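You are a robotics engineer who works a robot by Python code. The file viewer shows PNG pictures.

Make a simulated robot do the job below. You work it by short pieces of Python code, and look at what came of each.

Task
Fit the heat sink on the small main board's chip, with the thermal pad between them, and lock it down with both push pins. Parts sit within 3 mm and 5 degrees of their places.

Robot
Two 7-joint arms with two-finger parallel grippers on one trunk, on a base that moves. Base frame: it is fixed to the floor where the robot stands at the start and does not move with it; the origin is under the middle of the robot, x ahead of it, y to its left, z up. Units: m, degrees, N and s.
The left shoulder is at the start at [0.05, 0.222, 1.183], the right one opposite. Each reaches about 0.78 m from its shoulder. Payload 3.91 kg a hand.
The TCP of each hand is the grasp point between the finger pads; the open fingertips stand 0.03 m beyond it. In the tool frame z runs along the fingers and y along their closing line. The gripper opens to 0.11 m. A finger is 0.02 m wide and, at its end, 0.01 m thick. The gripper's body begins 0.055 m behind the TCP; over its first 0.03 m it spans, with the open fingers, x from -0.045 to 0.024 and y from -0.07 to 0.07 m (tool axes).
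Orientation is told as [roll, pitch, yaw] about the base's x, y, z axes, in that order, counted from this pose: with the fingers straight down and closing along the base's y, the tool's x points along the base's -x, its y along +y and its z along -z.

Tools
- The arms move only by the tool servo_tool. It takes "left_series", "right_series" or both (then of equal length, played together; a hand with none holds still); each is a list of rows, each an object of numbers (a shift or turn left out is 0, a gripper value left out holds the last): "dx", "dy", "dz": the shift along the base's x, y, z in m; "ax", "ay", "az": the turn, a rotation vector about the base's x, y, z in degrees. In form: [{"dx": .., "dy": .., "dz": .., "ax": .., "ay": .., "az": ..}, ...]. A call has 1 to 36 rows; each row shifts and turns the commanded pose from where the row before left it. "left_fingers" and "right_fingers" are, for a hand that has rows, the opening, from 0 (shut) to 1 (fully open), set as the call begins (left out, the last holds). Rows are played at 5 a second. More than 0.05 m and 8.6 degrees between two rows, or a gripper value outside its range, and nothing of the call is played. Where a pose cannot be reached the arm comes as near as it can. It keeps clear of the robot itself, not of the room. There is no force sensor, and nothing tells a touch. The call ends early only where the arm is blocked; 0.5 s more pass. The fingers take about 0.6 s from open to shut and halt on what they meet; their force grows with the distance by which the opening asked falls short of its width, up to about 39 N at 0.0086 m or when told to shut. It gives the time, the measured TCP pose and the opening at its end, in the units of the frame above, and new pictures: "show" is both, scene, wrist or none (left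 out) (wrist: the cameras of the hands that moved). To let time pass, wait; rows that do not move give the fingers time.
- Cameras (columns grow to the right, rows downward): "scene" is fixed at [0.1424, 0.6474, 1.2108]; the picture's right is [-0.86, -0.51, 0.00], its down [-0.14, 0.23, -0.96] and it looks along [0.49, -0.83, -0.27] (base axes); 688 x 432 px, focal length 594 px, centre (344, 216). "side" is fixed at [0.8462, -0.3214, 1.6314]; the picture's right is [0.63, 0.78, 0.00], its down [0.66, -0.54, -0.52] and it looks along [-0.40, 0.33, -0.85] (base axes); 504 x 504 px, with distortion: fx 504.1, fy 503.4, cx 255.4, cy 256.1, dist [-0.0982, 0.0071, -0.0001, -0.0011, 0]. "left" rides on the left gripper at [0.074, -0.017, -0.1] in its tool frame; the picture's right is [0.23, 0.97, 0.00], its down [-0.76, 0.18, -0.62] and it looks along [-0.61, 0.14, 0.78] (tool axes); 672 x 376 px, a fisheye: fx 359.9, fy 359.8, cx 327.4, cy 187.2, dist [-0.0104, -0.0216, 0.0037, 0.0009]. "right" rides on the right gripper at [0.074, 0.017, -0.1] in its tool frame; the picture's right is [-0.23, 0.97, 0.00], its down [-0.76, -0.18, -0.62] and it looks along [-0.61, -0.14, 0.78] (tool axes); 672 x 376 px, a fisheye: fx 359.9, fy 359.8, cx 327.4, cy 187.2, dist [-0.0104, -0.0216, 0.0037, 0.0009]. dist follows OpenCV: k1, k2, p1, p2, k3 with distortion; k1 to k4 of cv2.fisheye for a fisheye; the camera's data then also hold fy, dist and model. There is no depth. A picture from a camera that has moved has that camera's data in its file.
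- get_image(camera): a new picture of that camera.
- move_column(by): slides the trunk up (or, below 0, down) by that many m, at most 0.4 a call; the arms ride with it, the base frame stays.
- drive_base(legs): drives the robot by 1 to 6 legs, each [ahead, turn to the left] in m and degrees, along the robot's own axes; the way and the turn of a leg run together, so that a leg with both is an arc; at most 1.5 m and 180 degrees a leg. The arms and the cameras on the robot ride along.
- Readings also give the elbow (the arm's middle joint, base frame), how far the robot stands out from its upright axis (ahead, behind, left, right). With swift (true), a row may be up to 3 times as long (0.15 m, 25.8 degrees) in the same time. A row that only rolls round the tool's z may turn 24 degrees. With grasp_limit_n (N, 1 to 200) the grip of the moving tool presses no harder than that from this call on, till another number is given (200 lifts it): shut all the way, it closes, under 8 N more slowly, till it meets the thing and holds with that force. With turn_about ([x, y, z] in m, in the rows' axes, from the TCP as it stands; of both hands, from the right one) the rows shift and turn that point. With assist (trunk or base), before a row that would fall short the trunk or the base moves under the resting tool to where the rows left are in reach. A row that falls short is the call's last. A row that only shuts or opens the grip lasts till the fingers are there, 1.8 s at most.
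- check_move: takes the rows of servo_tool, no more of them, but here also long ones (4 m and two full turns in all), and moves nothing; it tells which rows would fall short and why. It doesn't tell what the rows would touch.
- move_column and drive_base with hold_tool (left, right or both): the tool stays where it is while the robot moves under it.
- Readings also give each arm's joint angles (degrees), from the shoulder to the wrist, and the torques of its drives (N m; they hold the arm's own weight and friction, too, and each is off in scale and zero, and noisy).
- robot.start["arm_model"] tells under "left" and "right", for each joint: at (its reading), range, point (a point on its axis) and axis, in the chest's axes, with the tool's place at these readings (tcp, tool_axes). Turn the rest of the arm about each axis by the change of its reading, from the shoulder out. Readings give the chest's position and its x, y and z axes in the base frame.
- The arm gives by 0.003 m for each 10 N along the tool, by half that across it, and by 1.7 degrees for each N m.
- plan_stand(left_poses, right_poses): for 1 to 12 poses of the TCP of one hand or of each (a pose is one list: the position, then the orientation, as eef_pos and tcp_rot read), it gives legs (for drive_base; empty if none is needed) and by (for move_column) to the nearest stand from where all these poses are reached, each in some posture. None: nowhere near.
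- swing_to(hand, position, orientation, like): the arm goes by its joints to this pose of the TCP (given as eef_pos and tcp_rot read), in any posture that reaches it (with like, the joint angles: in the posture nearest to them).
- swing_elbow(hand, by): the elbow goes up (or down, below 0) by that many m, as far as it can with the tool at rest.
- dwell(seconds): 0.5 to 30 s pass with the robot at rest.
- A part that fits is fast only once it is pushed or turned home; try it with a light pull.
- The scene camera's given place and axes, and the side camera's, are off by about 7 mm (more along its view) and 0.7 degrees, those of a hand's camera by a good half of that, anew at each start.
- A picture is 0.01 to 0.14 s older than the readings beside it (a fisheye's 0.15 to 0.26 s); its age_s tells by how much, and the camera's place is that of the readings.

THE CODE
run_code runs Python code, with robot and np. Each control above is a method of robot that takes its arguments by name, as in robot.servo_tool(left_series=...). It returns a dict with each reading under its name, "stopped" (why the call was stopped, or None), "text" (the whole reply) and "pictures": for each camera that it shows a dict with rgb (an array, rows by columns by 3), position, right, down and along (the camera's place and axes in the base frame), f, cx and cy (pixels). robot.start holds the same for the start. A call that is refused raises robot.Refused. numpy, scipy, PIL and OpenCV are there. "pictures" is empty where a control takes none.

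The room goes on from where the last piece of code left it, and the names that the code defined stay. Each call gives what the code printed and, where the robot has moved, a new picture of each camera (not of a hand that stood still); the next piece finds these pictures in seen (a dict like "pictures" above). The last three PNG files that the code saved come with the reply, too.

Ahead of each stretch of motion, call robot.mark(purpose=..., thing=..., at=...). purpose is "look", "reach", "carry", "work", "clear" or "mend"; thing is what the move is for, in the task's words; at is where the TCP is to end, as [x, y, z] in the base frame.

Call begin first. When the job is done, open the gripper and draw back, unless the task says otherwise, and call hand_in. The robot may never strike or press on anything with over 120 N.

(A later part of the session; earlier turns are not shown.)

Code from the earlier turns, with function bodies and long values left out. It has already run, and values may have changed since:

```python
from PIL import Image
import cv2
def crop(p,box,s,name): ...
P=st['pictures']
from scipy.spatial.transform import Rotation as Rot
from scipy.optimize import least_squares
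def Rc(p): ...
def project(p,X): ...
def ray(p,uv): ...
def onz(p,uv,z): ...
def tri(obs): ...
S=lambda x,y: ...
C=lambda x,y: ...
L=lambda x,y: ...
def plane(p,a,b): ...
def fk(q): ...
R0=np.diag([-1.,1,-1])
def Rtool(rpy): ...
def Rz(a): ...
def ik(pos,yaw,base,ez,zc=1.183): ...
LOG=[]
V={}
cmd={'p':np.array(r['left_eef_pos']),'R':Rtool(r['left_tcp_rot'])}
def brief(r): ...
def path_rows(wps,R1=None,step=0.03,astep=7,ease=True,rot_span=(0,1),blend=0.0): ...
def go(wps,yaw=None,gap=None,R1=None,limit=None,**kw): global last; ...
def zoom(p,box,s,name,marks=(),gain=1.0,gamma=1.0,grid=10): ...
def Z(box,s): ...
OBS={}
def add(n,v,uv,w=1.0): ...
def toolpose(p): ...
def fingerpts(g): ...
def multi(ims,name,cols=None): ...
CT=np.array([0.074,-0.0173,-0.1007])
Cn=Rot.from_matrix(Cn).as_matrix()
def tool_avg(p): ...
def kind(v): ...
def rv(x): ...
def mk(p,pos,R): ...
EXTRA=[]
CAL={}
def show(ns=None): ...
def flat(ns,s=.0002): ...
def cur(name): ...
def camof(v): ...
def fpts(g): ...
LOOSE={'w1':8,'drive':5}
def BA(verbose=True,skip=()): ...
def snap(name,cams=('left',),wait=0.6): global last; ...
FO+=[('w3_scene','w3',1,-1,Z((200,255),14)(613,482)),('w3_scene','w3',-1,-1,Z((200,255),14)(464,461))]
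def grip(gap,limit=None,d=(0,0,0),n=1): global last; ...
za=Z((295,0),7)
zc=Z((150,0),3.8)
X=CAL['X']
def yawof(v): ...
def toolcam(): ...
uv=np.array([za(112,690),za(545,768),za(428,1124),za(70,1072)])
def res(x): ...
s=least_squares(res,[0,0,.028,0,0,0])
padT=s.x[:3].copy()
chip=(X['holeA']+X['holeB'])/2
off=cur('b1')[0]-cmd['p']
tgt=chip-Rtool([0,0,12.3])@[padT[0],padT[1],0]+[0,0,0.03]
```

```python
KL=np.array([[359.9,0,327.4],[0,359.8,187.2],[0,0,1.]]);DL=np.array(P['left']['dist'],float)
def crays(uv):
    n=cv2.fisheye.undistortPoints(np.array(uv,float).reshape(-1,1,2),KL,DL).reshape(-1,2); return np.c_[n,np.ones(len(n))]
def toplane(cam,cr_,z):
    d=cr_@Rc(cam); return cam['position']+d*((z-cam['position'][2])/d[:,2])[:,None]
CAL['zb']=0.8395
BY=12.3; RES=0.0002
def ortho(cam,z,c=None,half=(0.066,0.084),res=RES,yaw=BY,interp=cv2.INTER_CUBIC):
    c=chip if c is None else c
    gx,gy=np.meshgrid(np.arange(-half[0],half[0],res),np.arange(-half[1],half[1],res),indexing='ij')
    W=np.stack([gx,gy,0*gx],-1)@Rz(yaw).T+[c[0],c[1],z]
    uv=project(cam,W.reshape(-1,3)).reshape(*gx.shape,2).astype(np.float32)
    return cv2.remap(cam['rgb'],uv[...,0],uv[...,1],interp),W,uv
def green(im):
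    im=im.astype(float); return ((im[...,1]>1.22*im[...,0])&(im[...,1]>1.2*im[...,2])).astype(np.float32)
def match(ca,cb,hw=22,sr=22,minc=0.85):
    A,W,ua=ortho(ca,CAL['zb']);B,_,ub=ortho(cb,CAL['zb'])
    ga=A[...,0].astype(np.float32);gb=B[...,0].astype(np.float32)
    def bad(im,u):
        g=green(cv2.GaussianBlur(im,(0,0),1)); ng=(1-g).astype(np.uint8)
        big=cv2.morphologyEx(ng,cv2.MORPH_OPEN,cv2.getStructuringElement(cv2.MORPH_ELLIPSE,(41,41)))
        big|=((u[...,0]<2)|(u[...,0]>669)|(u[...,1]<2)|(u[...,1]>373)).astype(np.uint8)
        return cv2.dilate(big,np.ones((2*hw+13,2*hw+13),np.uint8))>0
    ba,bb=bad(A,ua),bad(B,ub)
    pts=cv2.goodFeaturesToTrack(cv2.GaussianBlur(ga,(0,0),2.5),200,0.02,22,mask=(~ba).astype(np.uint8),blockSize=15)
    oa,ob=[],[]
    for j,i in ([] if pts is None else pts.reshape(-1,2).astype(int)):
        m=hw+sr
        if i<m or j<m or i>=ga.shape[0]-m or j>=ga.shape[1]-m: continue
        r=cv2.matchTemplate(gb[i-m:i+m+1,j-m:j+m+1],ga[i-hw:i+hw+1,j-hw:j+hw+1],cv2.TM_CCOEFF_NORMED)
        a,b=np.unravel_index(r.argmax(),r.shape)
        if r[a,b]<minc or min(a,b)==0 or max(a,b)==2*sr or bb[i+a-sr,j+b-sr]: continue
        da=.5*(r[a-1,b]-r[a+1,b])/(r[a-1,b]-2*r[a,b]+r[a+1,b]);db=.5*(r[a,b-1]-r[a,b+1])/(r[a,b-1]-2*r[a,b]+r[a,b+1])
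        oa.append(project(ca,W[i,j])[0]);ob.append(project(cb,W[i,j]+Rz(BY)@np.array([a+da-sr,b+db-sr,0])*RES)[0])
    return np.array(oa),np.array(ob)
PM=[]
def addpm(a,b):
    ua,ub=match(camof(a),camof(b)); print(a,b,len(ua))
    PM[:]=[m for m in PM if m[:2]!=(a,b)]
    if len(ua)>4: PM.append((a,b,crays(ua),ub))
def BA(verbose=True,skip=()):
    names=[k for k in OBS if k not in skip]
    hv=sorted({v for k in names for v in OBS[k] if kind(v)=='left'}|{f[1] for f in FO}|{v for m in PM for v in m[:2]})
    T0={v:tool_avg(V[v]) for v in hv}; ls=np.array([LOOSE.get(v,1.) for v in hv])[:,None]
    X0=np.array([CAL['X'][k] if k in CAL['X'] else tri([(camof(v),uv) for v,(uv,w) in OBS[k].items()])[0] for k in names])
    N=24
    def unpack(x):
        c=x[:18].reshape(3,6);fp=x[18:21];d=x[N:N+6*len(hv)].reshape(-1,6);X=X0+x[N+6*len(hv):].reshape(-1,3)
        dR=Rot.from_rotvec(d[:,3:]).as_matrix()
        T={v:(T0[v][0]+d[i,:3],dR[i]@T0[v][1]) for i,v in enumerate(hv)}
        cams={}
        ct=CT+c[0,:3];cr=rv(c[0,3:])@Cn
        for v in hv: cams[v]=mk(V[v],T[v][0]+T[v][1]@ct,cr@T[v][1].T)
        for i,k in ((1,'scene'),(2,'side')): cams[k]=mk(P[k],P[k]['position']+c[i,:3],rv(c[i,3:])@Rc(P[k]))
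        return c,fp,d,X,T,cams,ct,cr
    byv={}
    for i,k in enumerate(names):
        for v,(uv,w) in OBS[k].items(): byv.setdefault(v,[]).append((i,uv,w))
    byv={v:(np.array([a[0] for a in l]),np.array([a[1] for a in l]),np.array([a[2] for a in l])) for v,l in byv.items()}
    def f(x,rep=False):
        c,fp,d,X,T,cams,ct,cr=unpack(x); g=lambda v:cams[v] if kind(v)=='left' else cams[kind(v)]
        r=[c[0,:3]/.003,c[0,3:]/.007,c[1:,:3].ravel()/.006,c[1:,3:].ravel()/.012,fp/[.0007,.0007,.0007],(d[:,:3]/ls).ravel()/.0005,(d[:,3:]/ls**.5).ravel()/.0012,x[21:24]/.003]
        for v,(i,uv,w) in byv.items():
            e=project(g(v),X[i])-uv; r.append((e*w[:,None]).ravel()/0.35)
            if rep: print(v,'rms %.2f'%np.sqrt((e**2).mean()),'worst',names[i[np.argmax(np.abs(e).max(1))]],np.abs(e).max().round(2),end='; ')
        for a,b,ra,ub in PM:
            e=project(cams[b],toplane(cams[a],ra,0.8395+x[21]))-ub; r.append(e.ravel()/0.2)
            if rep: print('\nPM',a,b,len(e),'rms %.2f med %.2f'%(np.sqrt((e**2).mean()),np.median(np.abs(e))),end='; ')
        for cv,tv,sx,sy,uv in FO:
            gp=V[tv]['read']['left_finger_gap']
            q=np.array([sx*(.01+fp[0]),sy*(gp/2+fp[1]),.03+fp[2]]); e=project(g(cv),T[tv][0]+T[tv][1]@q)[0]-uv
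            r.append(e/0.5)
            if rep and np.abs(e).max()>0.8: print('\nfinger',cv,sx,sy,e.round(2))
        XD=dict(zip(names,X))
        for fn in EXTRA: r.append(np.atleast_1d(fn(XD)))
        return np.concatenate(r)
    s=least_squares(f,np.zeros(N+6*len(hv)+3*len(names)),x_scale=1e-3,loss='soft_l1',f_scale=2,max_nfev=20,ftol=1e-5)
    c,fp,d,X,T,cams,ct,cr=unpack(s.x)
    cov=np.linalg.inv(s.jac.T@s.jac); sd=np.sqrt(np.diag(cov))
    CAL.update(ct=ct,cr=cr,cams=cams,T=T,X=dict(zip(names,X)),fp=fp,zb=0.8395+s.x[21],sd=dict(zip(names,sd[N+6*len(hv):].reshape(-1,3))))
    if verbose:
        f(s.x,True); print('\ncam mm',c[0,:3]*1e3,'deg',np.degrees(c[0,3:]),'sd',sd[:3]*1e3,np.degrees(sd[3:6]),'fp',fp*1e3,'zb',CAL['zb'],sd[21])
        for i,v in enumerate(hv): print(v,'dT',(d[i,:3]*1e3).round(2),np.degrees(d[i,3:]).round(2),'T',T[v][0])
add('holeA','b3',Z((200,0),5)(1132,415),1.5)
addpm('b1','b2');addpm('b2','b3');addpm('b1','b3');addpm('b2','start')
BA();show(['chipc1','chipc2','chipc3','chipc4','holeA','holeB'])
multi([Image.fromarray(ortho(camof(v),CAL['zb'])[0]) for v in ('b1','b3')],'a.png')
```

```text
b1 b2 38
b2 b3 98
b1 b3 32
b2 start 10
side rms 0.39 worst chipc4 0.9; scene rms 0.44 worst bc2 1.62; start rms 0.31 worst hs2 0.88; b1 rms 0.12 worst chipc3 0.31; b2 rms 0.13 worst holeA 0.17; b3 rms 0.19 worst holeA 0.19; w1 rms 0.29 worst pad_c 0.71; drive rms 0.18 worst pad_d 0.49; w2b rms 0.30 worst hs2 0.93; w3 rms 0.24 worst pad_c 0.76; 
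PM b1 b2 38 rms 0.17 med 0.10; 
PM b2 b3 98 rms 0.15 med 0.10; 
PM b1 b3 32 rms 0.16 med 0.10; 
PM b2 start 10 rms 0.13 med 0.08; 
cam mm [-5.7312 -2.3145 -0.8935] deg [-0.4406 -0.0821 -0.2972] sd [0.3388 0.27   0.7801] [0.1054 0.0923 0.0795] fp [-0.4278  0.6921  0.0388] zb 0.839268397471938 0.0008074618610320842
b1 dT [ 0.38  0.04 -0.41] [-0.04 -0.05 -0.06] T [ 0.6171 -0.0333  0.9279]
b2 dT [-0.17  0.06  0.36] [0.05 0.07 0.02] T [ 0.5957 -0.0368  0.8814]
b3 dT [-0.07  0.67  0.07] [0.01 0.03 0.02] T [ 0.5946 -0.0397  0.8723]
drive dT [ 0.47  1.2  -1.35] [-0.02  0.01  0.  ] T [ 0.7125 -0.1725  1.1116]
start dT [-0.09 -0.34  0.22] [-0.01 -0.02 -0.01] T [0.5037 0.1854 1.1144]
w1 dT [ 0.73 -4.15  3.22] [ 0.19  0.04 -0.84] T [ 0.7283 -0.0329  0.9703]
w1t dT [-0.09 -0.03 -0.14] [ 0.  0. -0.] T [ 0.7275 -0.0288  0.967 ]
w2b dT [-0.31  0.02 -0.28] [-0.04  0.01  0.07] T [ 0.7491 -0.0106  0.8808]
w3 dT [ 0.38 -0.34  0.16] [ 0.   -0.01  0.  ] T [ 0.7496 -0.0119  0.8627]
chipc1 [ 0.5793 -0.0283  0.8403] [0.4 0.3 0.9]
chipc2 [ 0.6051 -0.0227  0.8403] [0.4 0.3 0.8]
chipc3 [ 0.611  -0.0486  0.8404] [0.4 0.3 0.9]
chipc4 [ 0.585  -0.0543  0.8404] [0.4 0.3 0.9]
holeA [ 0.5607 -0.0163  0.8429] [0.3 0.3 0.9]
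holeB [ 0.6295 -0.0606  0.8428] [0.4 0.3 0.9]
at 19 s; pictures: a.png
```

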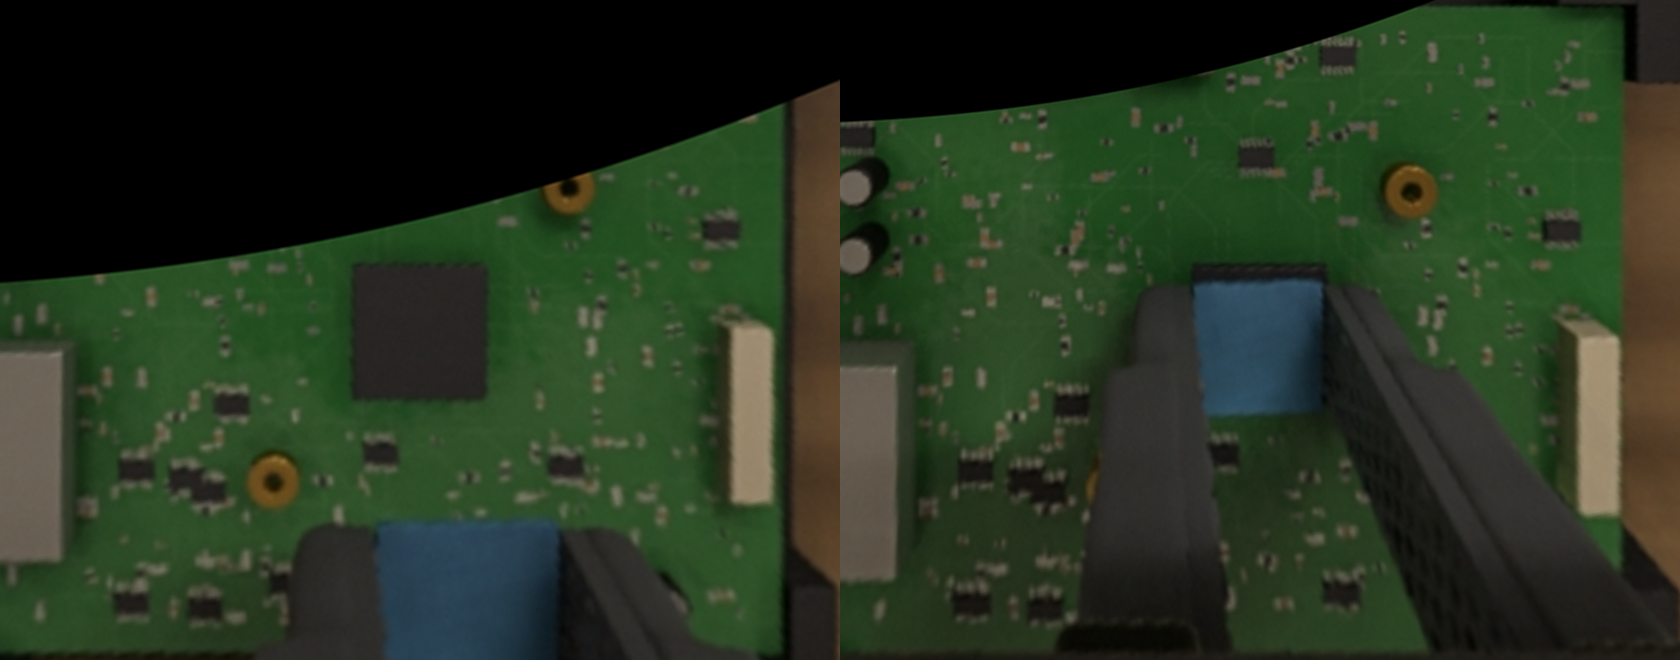

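```python
REFS=['b1','b2','b3']
def locate(v,refs=None,prior=0.0007,verbose=True):
    t0,R0_=tool_avg(V[v]); cam=camof(v); Ws,us=[],[]
    for a in refs or REFS:
        ua,ub=match(camof(a),cam)
        if len(ua): Ws.append(toplane(camof(a),crays(ua),CAL['zb']));us.append(ub)
    W=np.vstack(Ws);u=np.vstack(us)
    def cm(x):
        t=t0+x[:3];R=rv(x[3:])@R0_; return t,R,mk(V[v],t+R@CAL['ct'],CAL['cr']@R.T)
    s=least_squares(lambda x:np.r_[(project(cm(x)[2],W)-u).ravel()/.25,x[:3]/prior,x[3:]/.0015],np.zeros(6),x_scale=1e-3,loss='soft_l1')
    t,R,c=cm(s.x); CAL['cams'][v]=c; CAL['T'][v]=(t,R)
    if verbose: print(v,'n',len(u),'med px %.2f'%np.median(np.abs(s.fun[:-6]*.25)),'T',t,'rpy',Rot.from_matrix(R@R0.T).as_euler('xyz',degrees=True).round(2),'d',(s.x[:3]*1e3).round(1),'minus cmd',((t-V[v]['cmd'][0])*1e3).round(1))
    return t,R
go(cmd['p']+[-0.0002,0.0008,-0.0013],step=0.001)
snap('b4');t,R=locate('b4'); print('pad centre',t+R@padT)
pc=t+R@padT
if np.linalg.norm((pc-chip)[:2])<0.0015:
    robot.mark(purpose='clear',thing='thermal pad',at=list(map(float,t)))
    grip(0.036,n=3)
    snap('b5',('left','scene'));locate('b5')
    zoom(V['b5'],(250,60,430,180),7,'a.png',[project(camof('b5'),[CAL['X']['chipc%d'%k] for k in (1,2,3,4,1)])],gamma=0.7)
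    zoom(V['b5_scene'],(290,270,350,325),16,'b.png',gamma=0.7)
```

```text
t 20.1 stopped None pos [0.5946, -0.0399, 0.8716] rot [-0.3, -0.3, 12.1] gap 0.0244 
 q [96.5, 62.2, -124.2, 123.0, -104.1, 64.5, -79.0] tq [7.17, -1.04, 2.55, 1.84, 0.02, 0.24, -0.09] elbow [0.5652, 0.2198, 1.1922] chest [0.1775, -0.123, 1.1833] cmd [ 0.5945 -0.0379  0.8701]
b4 tool [ 0.5944 -0.0392  0.8719] minus cmd [-0.1 -1.4  1.8] rot [-0.3, -0.2, 12.1] gap 0.0244
b4 n 240 med px 0.09 T [ 0.5942 -0.0387  0.8719] rpy [-0.3  -0.22 12.1 ] d [-0.3  0.5 -0. ] minus cmd [-0.3 -0.9  1.8]
pad centre [ 0.5952 -0.0388  0.8446]
t 21.7 stopped None pos [0.5948, -0.0376, 0.8718] rot [0.2, -0.2, 12.4] gap 0.0363 
 q [96.3, 61.9, -124.2, 122.8, -103.9, 64.6, -79.0] tq [7.93, -1.53, 4.14, 2.09, -0.07, 0.08, -0.1] elbow [0.5701, 0.2192, 1.1868] chest [0.1775, -0.1229, 1.1833] cmd [ 0.5945 -0.0379  0.8701]
b5 tool [ 0.5941 -0.0384  0.8712] minus cmd [-0.3 -0.6  1.1] rot [0.2, -0.2, 12.4] gap 0.0363
b5 n 192 med px 0.07 T [ 0.5942 -0.0382  0.8709] rpy [ 0.08 -0.1  12.12] d [ 0.   0.2 -0.3] minus cmd [-0.3 -0.4  0.8]
at 22 s; pictures: scene, left, side, a.png, b.png
```

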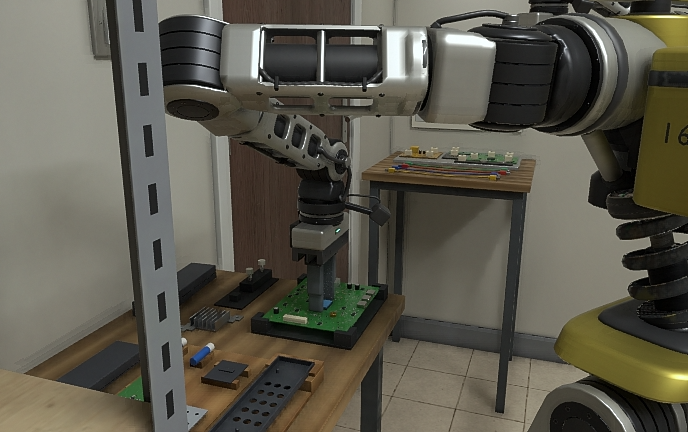

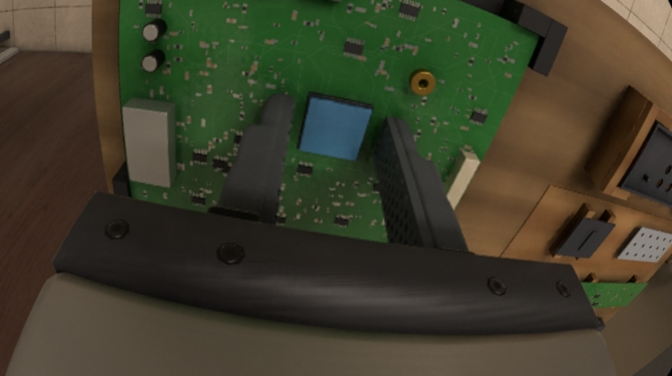

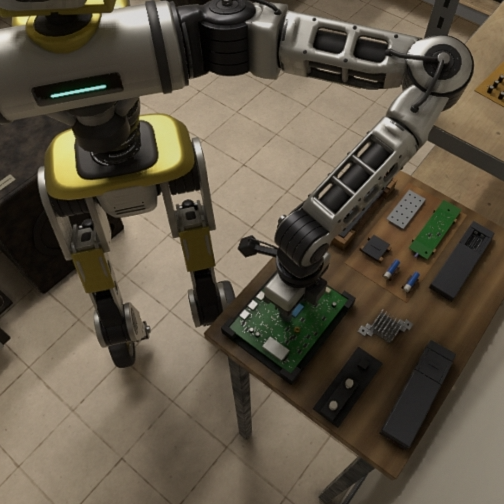

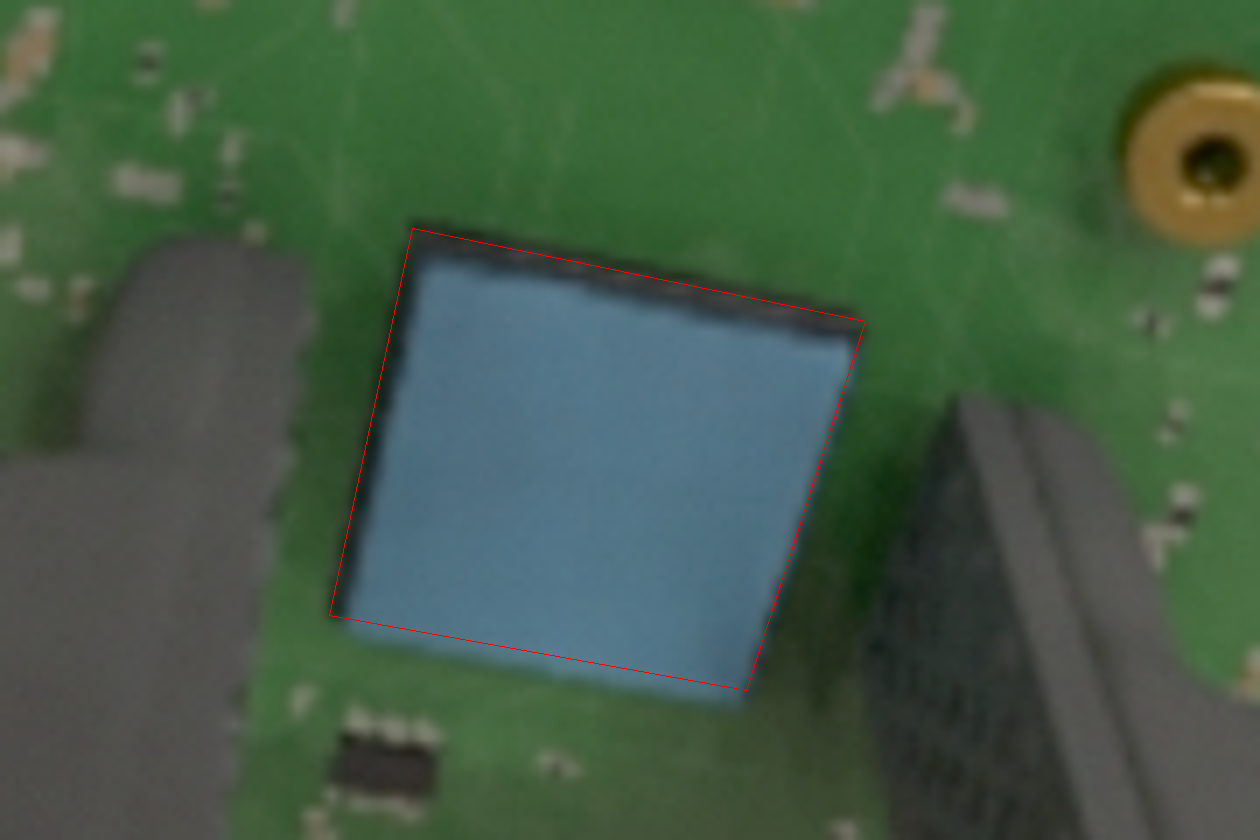

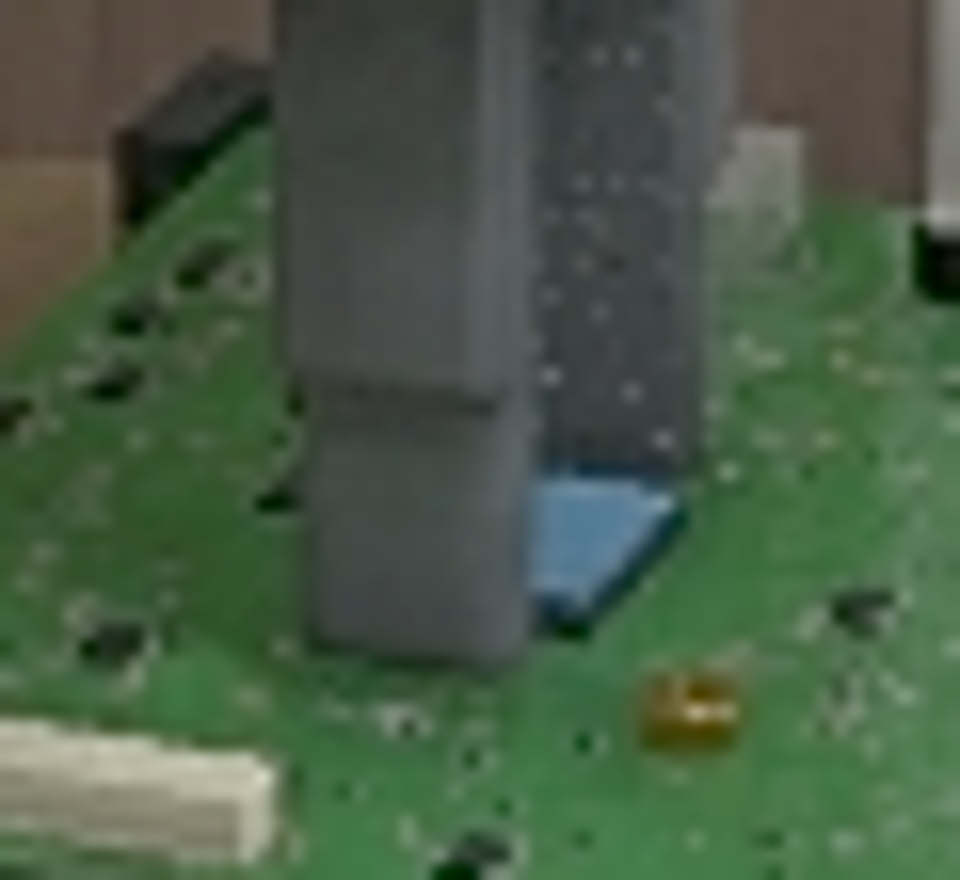

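```python
X=CAL['X']; chip=(X['holeA']+X['holeB'])/2; hs=(X['hs1']+X['hs2'])/2; hy=yawof(X['hs2']-X['hs1'])-45; print(chip,hs,hy)
robot.mark(purpose='reach',thing='heat sink',at=[float(hs[0]),float(hs[1]),0.8545])
go([cmd['p']+[0,0,0.065],[hs[0],hs[1],0.935],[hs[0],hs[1],0.885]],yaw=hy+90,gap=0.062,blend=0.04,step=0.03,astep=8.4,rot_span=(0.08,0.92))
snap('h1',('left','scene','side'))
zoom(V['h1'],(220,20,470,190),5.5,'a.png',[project(camof('h1'),X[k]) for k in ('hs1','hs2','fin_a','fin_b','fin_d')],gamma=0.7)
```

```text
[ 0.5951 -0.0385  0.8428] [0.7204 0.067  0.8216] 13.317080246782858
t 26.8 stopped None pos [0.7203, 0.0649, 0.8865] rot [0.0, 0.1, 103.4] gap 0.0624 
 q [98.3, 71.6, -121.4, 97.5, -90.4, 66.4, -25.6] tq [7.9, -2.03, 4.63, 1.28, 0.0, 0.08, -0.08] elbow [0.5366, 0.2584, 1.1932] chest [0.1788, -0.1226, 1.1859] cmd [0.7204 0.067  0.885 ]
h1 tool [0.7196 0.0654 0.8863] minus cmd [-0.9 -1.7  1.3] rot [0.0, 0.1, 103.3] gap 0.0624
at 27 s; pictures: scene, left, side, a.png
```

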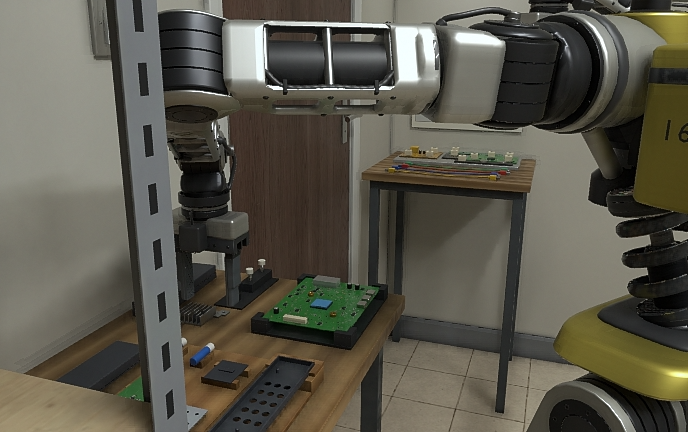

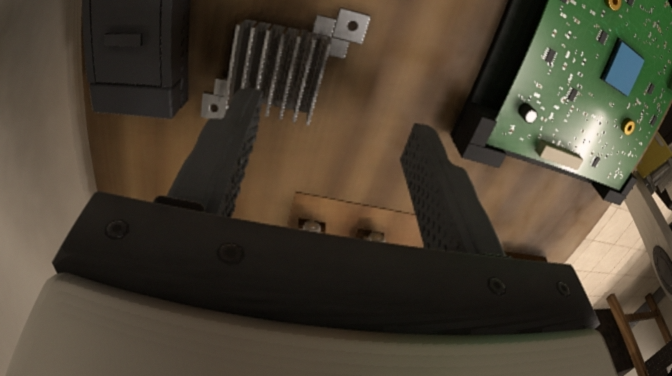

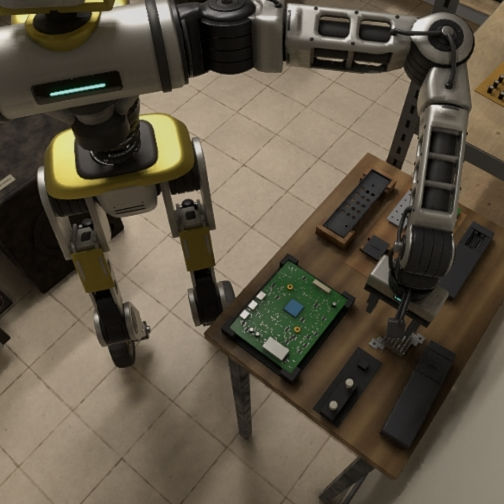

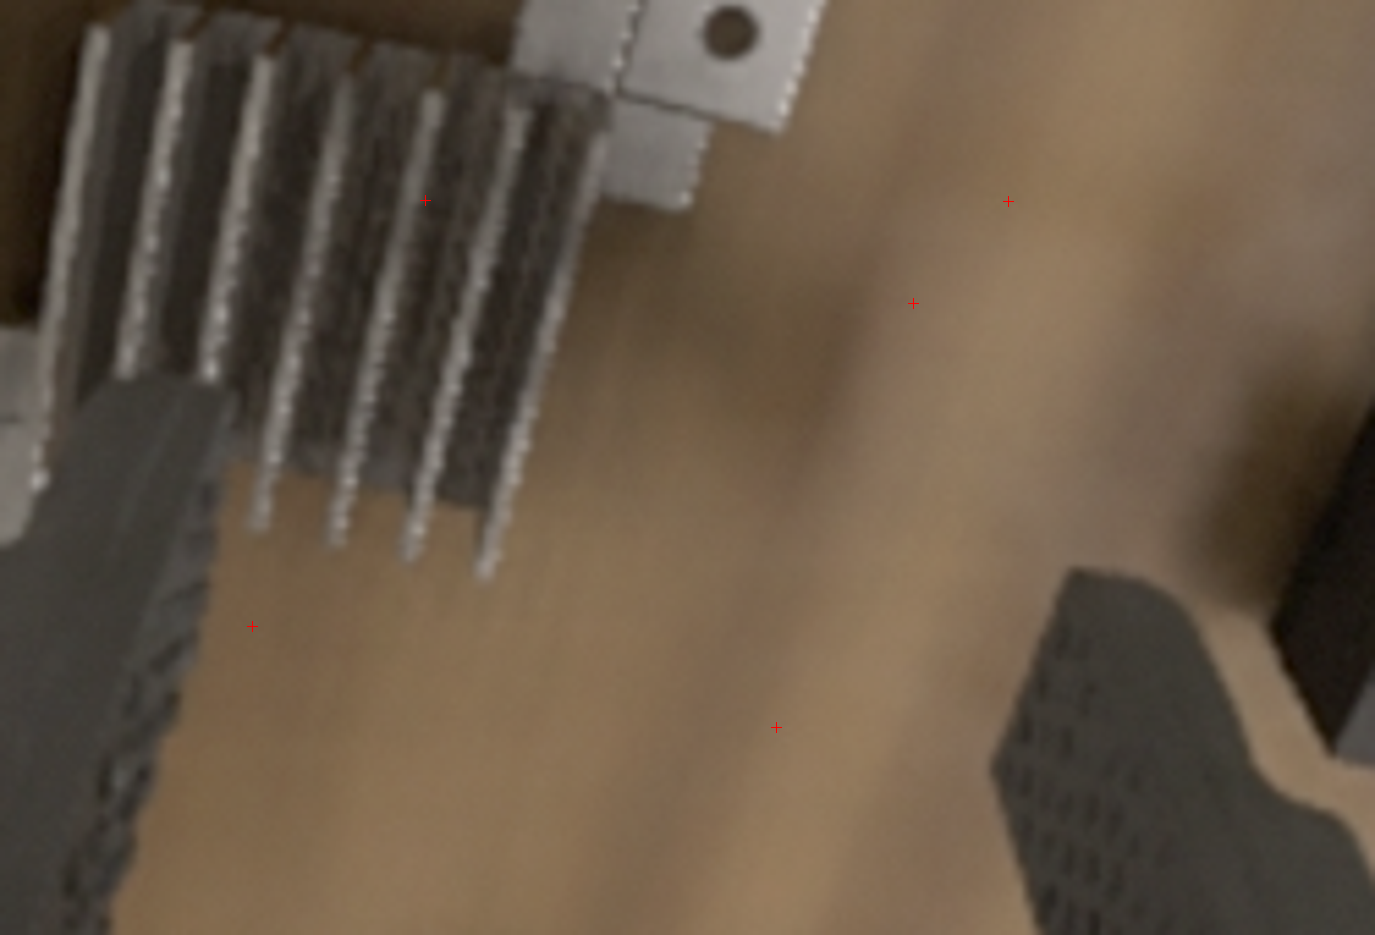

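```python
multi([zoom(V['b1_side'],(300,270,470,450),4,None,gamma=0.7),zoom(V['h1_side'],(300,270,470,450),4,None,gamma=0.7)],'a.png')
multi([zoom(V['b5_scene'],(160,250,300,350),5,None,gamma=0.7),zoom(V['h1_scene'],(160,250,300,350),5,None,gamma=0.7)],'b.png')
zoom(V['h1'],(150,0,390,140),6,'c.png',gamma=0.7)
print(LOG[-1][2]['text'][:200])
locate('h1')
```

```text
t: 26.8
left_eef_pos: [0.7203, 0.0649, 0.8865]
left_tcp_rot: [0.0, 0.1, 103.4]
left_finger_gap: 0.0624
left_joint angles: [98.3, 71.6, -121.4, 97.5, -90.4, 66.4, -25.6]
left_joint torques: [7.9, -2.03
h1 n 40 med px 0.13 T [0.7193 0.0648 0.8863] rpy [ -0.13  -0.31 103.3 ] d [-0.3 -0.5 -0.1] minus cmd [-1.2 -2.2  1.3]
at 27 s; pictures: a.png, b.png, c.png
```

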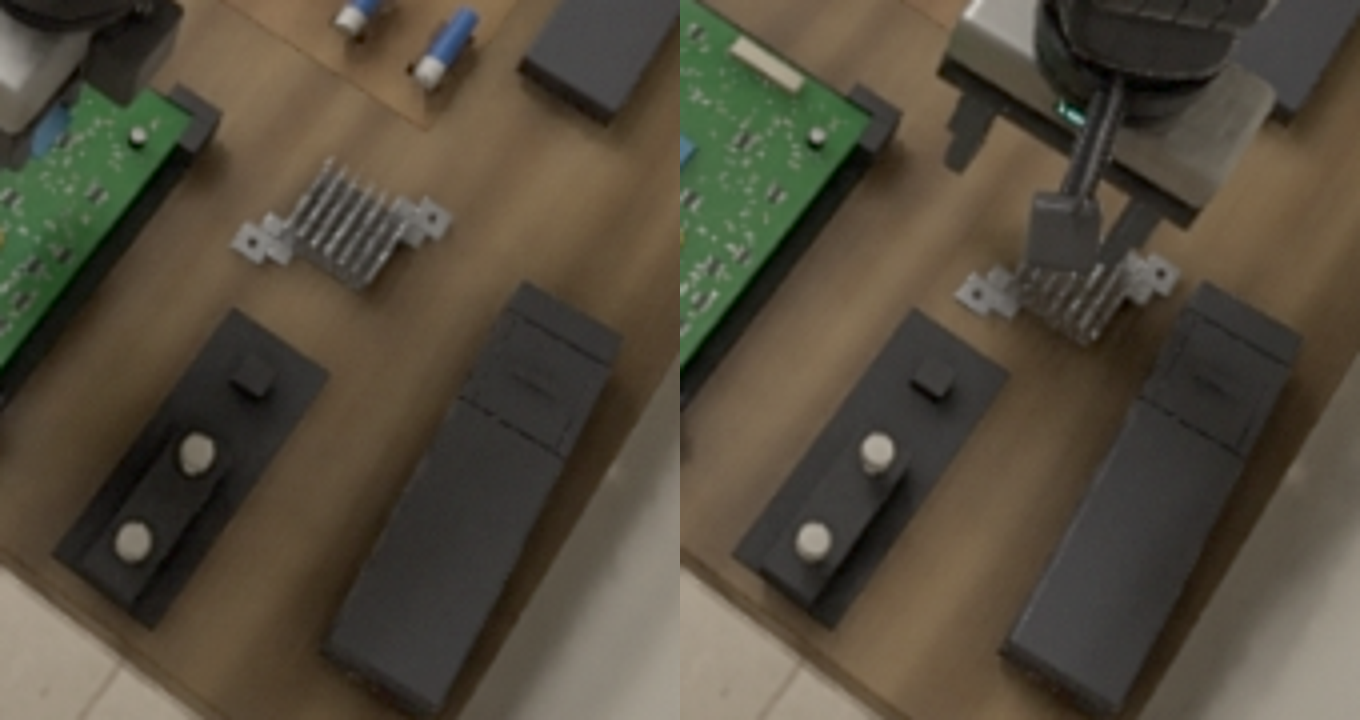

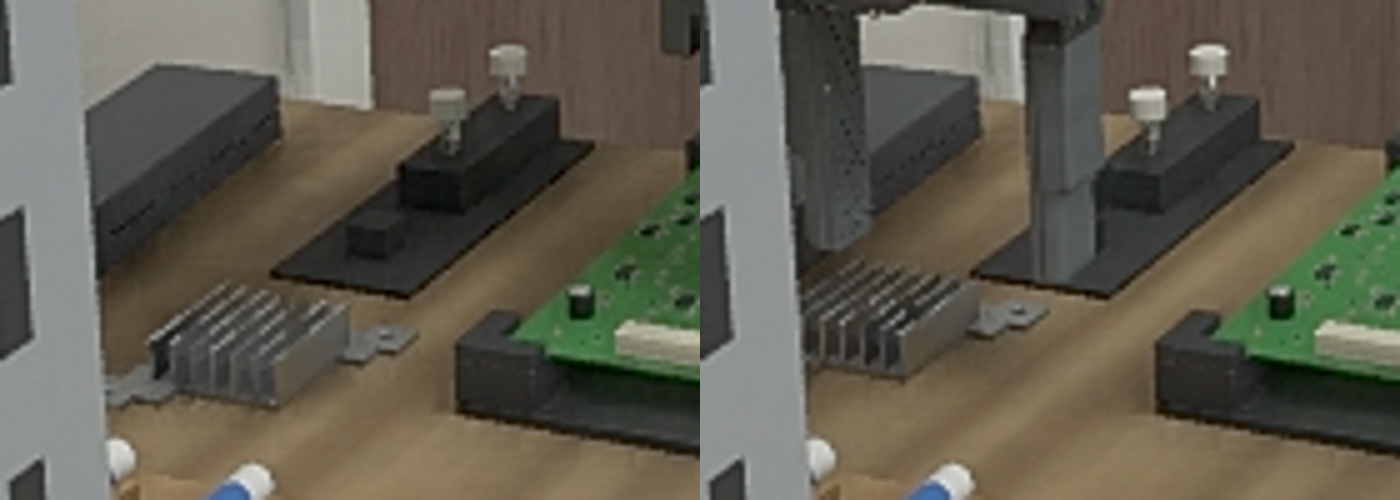

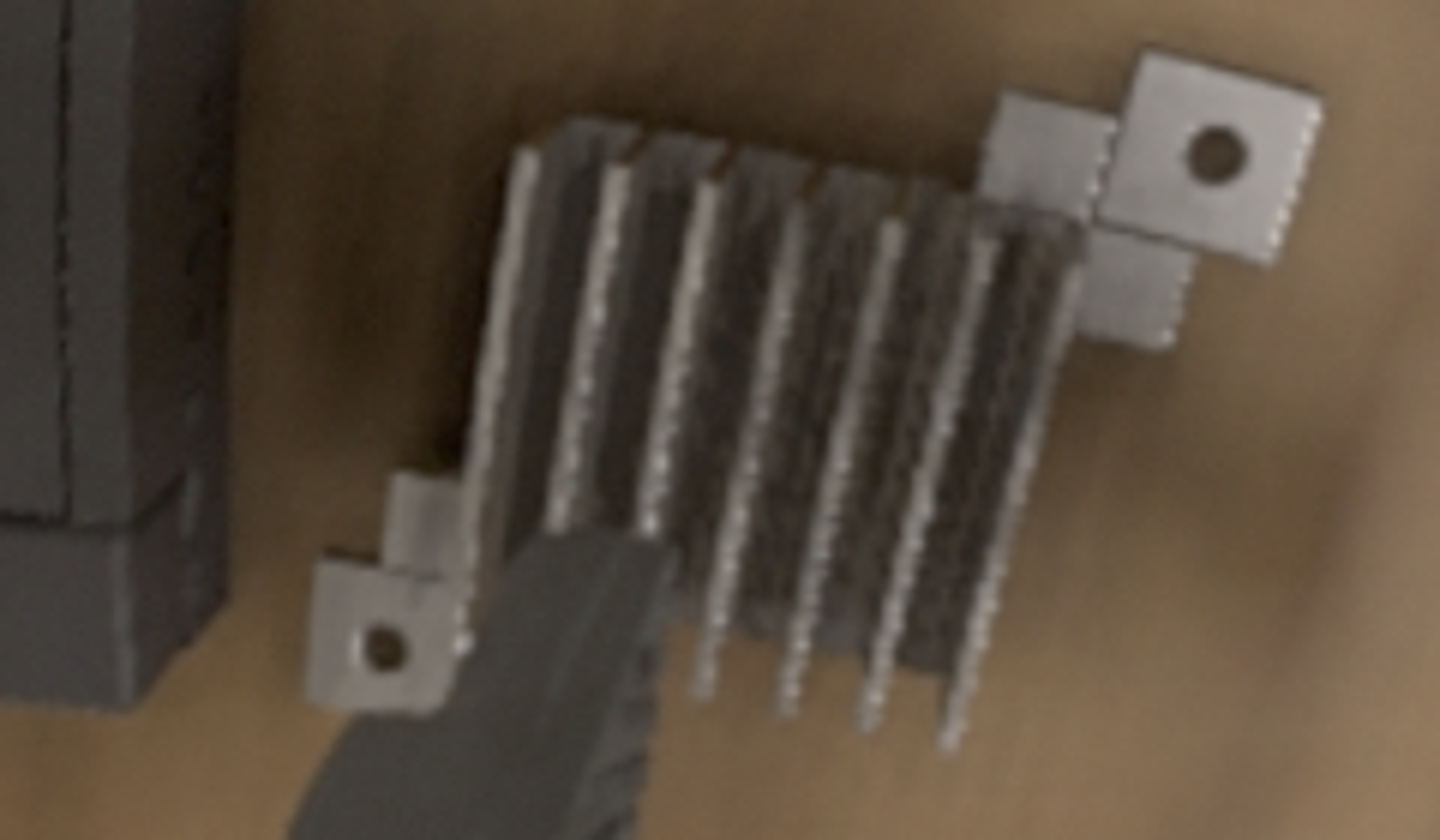

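```python
zh=Z((150,0),6); c=camof('h1')
zsd=Z((300,270),4); zsc=Z((160,250),5)
add('hn1','h1',zh(1217,155),1.5);add('hn2','h1',zh(386,649),1.5)
add('hn1','h1_side',zsd(978-680,294));add('hn2','h1_side',zsd(1161-680,274));add('hn1','h1_scene',zsc(1019-700,310),.7)
EXTRA.append(flat(['hs1','hn1','hn2']))
addpm('b1','h1');addpm('b2','h1');addpm('b2','b5')
BA();show(['hn1','hn2','holeA','holeB'])
X=CAL['X'];c=camof('h1')
hs=(X['hn1']+X['hn2'])/2; hy=yawof(X['hn2']-X['hn1'])-45; print(hs,hy,np.linalg.norm(X['hn2']-X['hn1']))
loc=lambda p:Rz(-hy)@(p-hs)
for uv_ in [(228,600),(238,200)]: print('remote foot',loc(onz(c,zh(*uv_),0.819)))
for uv_ in [(1146,48),(1324,98),(1270,266),(1095,217),(1003,90),(1170,350),(318,557),(306,703)]: print('ear',loc(onz(c,zh(*uv_),hs[2])))
for uv_ in [(527,150),(463,650),(1075,265),(949,752)]: print('fin',loc(onz(c,zh(*uv_),X['fin_a'][2])))
```

```text
b1 h1 8
b2 h1 15
b2 b5 81
side rms 0.39 worst chipc4 0.92; scene rms 0.47 worst bc2 1.8; start rms 0.30 worst chipc1 0.69; b1 rms 0.13 worst chipc3 0.33; b2 rms 0.12 worst holeA 0.16; b3 rms 0.18 worst holeA 0.19; w1 rms 0.28 worst pad_c 0.71; drive rms 0.17 worst pad_d 0.49; w2b rms 0.30 worst hs2 0.96; w3 rms 0.24 worst pad_c 0.76; h1 rms 0.02 worst hn1 0.04; h1_side rms 0.13 worst hn1 0.21; h1_scene rms 0.20 worst hn1 0.28; 
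PM b1 b2 38 rms 0.17 med 0.10; 
PM b2 b3 98 rms 0.15 med 0.10; 
PM b1 b3 32 rms 0.17 med 0.10; 
PM b2 start 10 rms 0.15 med 0.11; 
PM b1 h1 8 rms 0.22 med 0.11; 
PM b2 h1 15 rms 0.13 med 0.11; 
PM b2 b5 81 rms 0.20 med 0.07; 
cam mm [-5.2388 -2.2342 -0.7725] deg [-0.2648 -0.0143 -0.2906] sd [0.2765 0.2214 0.7544] [0.0715 0.0745 0.0719] fp [-0.4059  0.7142  0.0223] zb 0.8392937103493664 0.0007603685581118197
b1 dT [ 0.3   0.05 -0.14] [-0.04 -0.08 -0.03] T [ 0.617  -0.0333  0.9282]
b2 dT [-0.1   0.02  0.49] [0.11 0.04 0.06] T [ 0.5958 -0.0369  0.8816]
b3 dT [0.04 0.65 0.18] [0.04 0.03 0.05] T [ 0.5947 -0.0397  0.8724]
b5 dT [ 0.13  0.14 -0.21] [-0.02  0.03 -0.15] T [ 0.5943 -0.0383  0.871 ]
drive dT [-0.33  1.45 -1.05] [ 0.01  0.02 -0.  ] T [ 0.7117 -0.1722  1.1119]
h1 dT [ 0.15 -0.15 -0.22] [ 0.05 -0.04 -0.02] T [0.7197 0.0652 0.8861]
start dT [-0.39 -0.25  0.05] [ 0.01  0.03 -0.  ] T [0.5034 0.1855 1.1142]
w1 dT [ 0.42 -4.16  3.13] [ 0.19  0.04 -0.82] T [ 0.728  -0.0329  0.9702]
w1t dT [-0.13 -0.08 -0.11] [ 0.  0. -0.] T [ 0.7274 -0.0288  0.967 ]
w2b dT [-0.35  0.02 -0.22] [-0.04  0.01  0.08] T [ 0.7491 -0.0106  0.8809]
w3 dT [ 0.39 -0.33  0.24] [-0.   -0.01  0.01] T [ 0.7496 -0.0119  0.8628]
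hn1 [0.7279 0.0302 0.8219] [0.3 0.3 0.9]
hn2 [0.7729 0.0985 0.8219] [0.4 0.5 0.9]
holeA [ 0.5608 -0.0163  0.8429] [0.3 0.3 0.8]
holeB [ 0.6297 -0.0606  0.8429] [0.3 0.3 0.8]
[0.7504 0.0643 0.8219] 11.58310380655562 0.0818743108025168
remote foot [ 0.0449  0.0286 -0.0029]
remote foot [ 0.0474 -0.0086 -0.0029]
ear [-0.0215 -0.0358  0.    ]
ear [-0.0355 -0.0357  0.    ]
ear [-0.0355 -0.0213  0.    ]
ear [-0.0213 -0.0216  0.    ]
ear [-0.0119 -0.0298  0.    ]
ear [-0.0299 -0.0124  0.    ]
ear [0.0359 0.0213 0.    ]
ear [0.0359 0.0358 0.    ]
fin [ 0.0206 -0.0208  0.013 ]
fin [0.0196 0.0207 0.013 ]
fin [-0.0198 -0.0208  0.013 ]
fin [-0.0204  0.0208  0.013 ]
at 27 s; pictures: none, as the robot has not moved
```

```python
robot.mark(purpose='reach',thing='heat sink',at=[float(hs[0]),float(hs[1]),0.8545])
go([[hs[0],hs[1]+0.001,0.884],[hs[0],hs[1]+0.001,0.870]],yaw=hy+90,gap=0.054,blend=0.012,step=0.015)
snap('h2',('left','scene','side'))
print('err',cur('h2')[0]-hs)
zoom(V['h2'],(220,30,470,190),5.5,'a.png',[project(camof('h2'),X[k]) for k in ('hn1','hn2')],gamma=0.7)
```

```text
t 28.6 stopped None pos [0.7506, 0.0656, 0.8724] rot [0.4, 0.0, 101.6] gap 0.0537 
 q [94.6, 66.5, -120.2, 87.9, -86.7, 64.3, -32.7] tq [9.57, -1.39, 4.56, 0.33, -0.13, -0.01, -0.03] elbow [0.5555, 0.2381, 1.1844] chest [0.179, -0.1226, 1.1859] cmd [0.7504 0.0653 0.87  ]
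h2 tool [0.7501 0.065  0.872 ] minus cmd [-0.3 -0.4  2. ] rot [0.3, 0.0, 101.7] gap 0.0537
err [-0.0003  0.0006  0.0501]
at 29 s; pictures: scene, left, side, a.png
```

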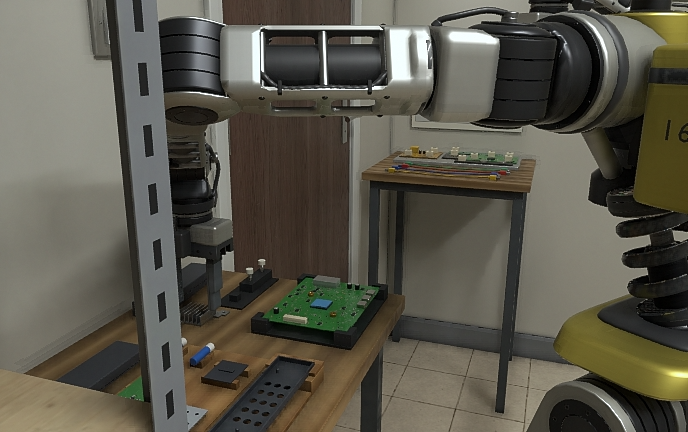

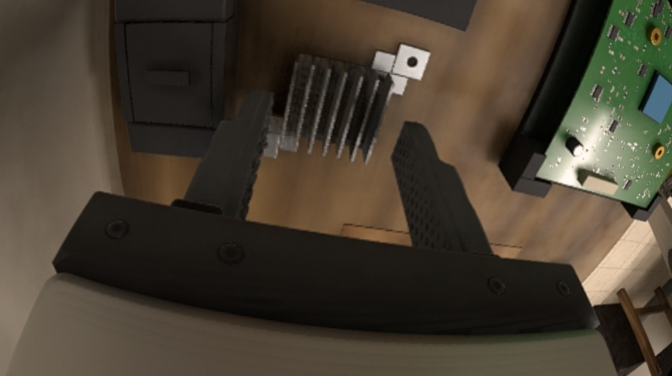

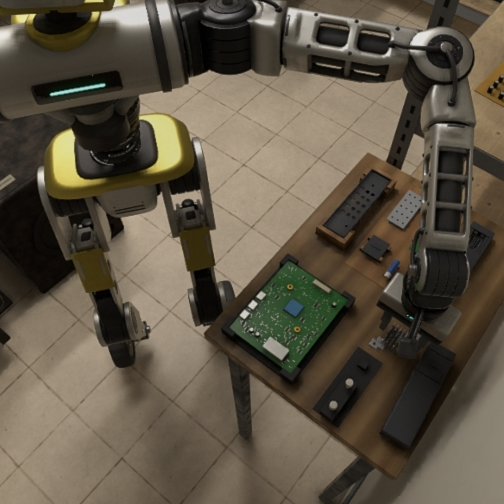

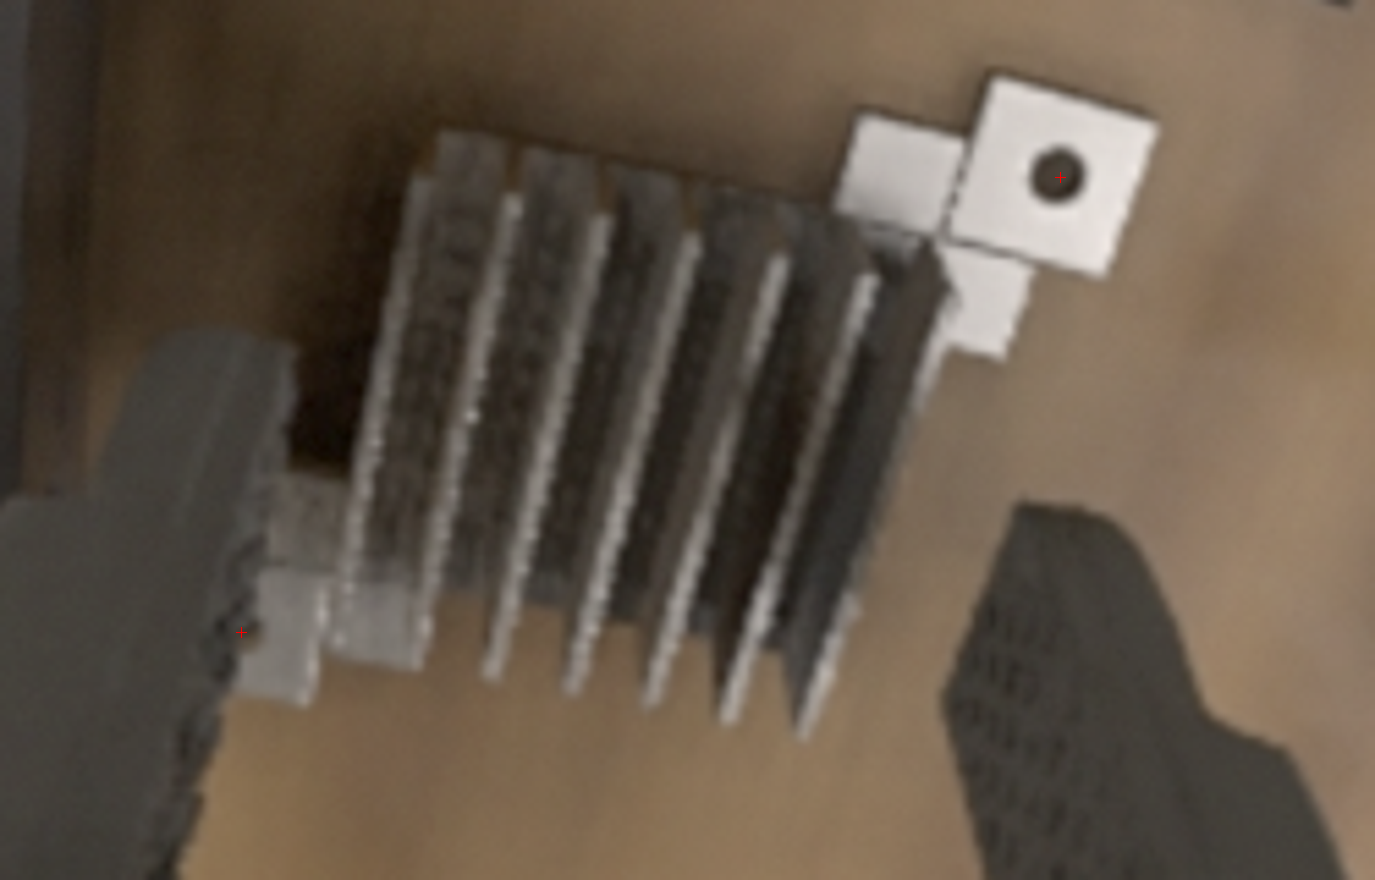

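```python
add('hn1','h2',Z((220,30),5.5)(1057,174),1.5)
go(cmd['p']+[0.0002,-0.0004,-0.017],step=0.009)
snap('h3')
grip(0,limit=20,n=5)
snap('h4',('left','scene','side'))
zoom(V['h3'],(230,40,470,200),5.5,'a.png',[project(camof('h3'),X[k]) for k in ('hn1','hn2')],gamma=0.7)
zoom(V['h4'],(230,40,470,200),5.5,'b.png',[project(camof('h4'),X[k]) for k in ('hn1','hn2')],gamma=0.7)
```

```text
t 30.4 stopped None pos [0.7521, 0.0664, 0.8541] rot [0.3, 0.0, 101.7] gap 0.0537 
 q [91.9, 65.1, -120.3, 85.7, -86.6, 61.7, -33.2] tq [8.91, -0.7, 4.59, 0.6, -0.02, 0.15, 0.09] elbow [0.5615, 0.2294, 1.1812] chest [0.1789, -0.1226, 1.1859] cmd [0.7506 0.0649 0.853 ]
h3 tool [0.7515 0.0668 0.8541] minus cmd [0.9 1.8 1.1] rot [0.3, 0.0, 101.7] gap 0.0537
t 32.8 stopped None pos [0.7522, 0.0666, 0.8543] rot [0.3, 0.0, 101.7] gap 0.0409 
 q [91.9, 65.1, -120.3, 85.7, -86.6, 61.7, -33.1] tq [9.42, -0.99, 4.63, 0.11, 0.03, 0.12, -0.08] elbow [0.56, 0.2311, 1.1814] chest [0.179, -0.1226, 1.1859] cmd [0.7506 0.0649 0.853 ]
h4 tool [0.7516 0.0668 0.8541] minus cmd [1.  1.9 1.1] rot [0.3, 0.0, 101.7] gap 0.0409
at 33 s; pictures: scene, left, side, a.png, b.png
```

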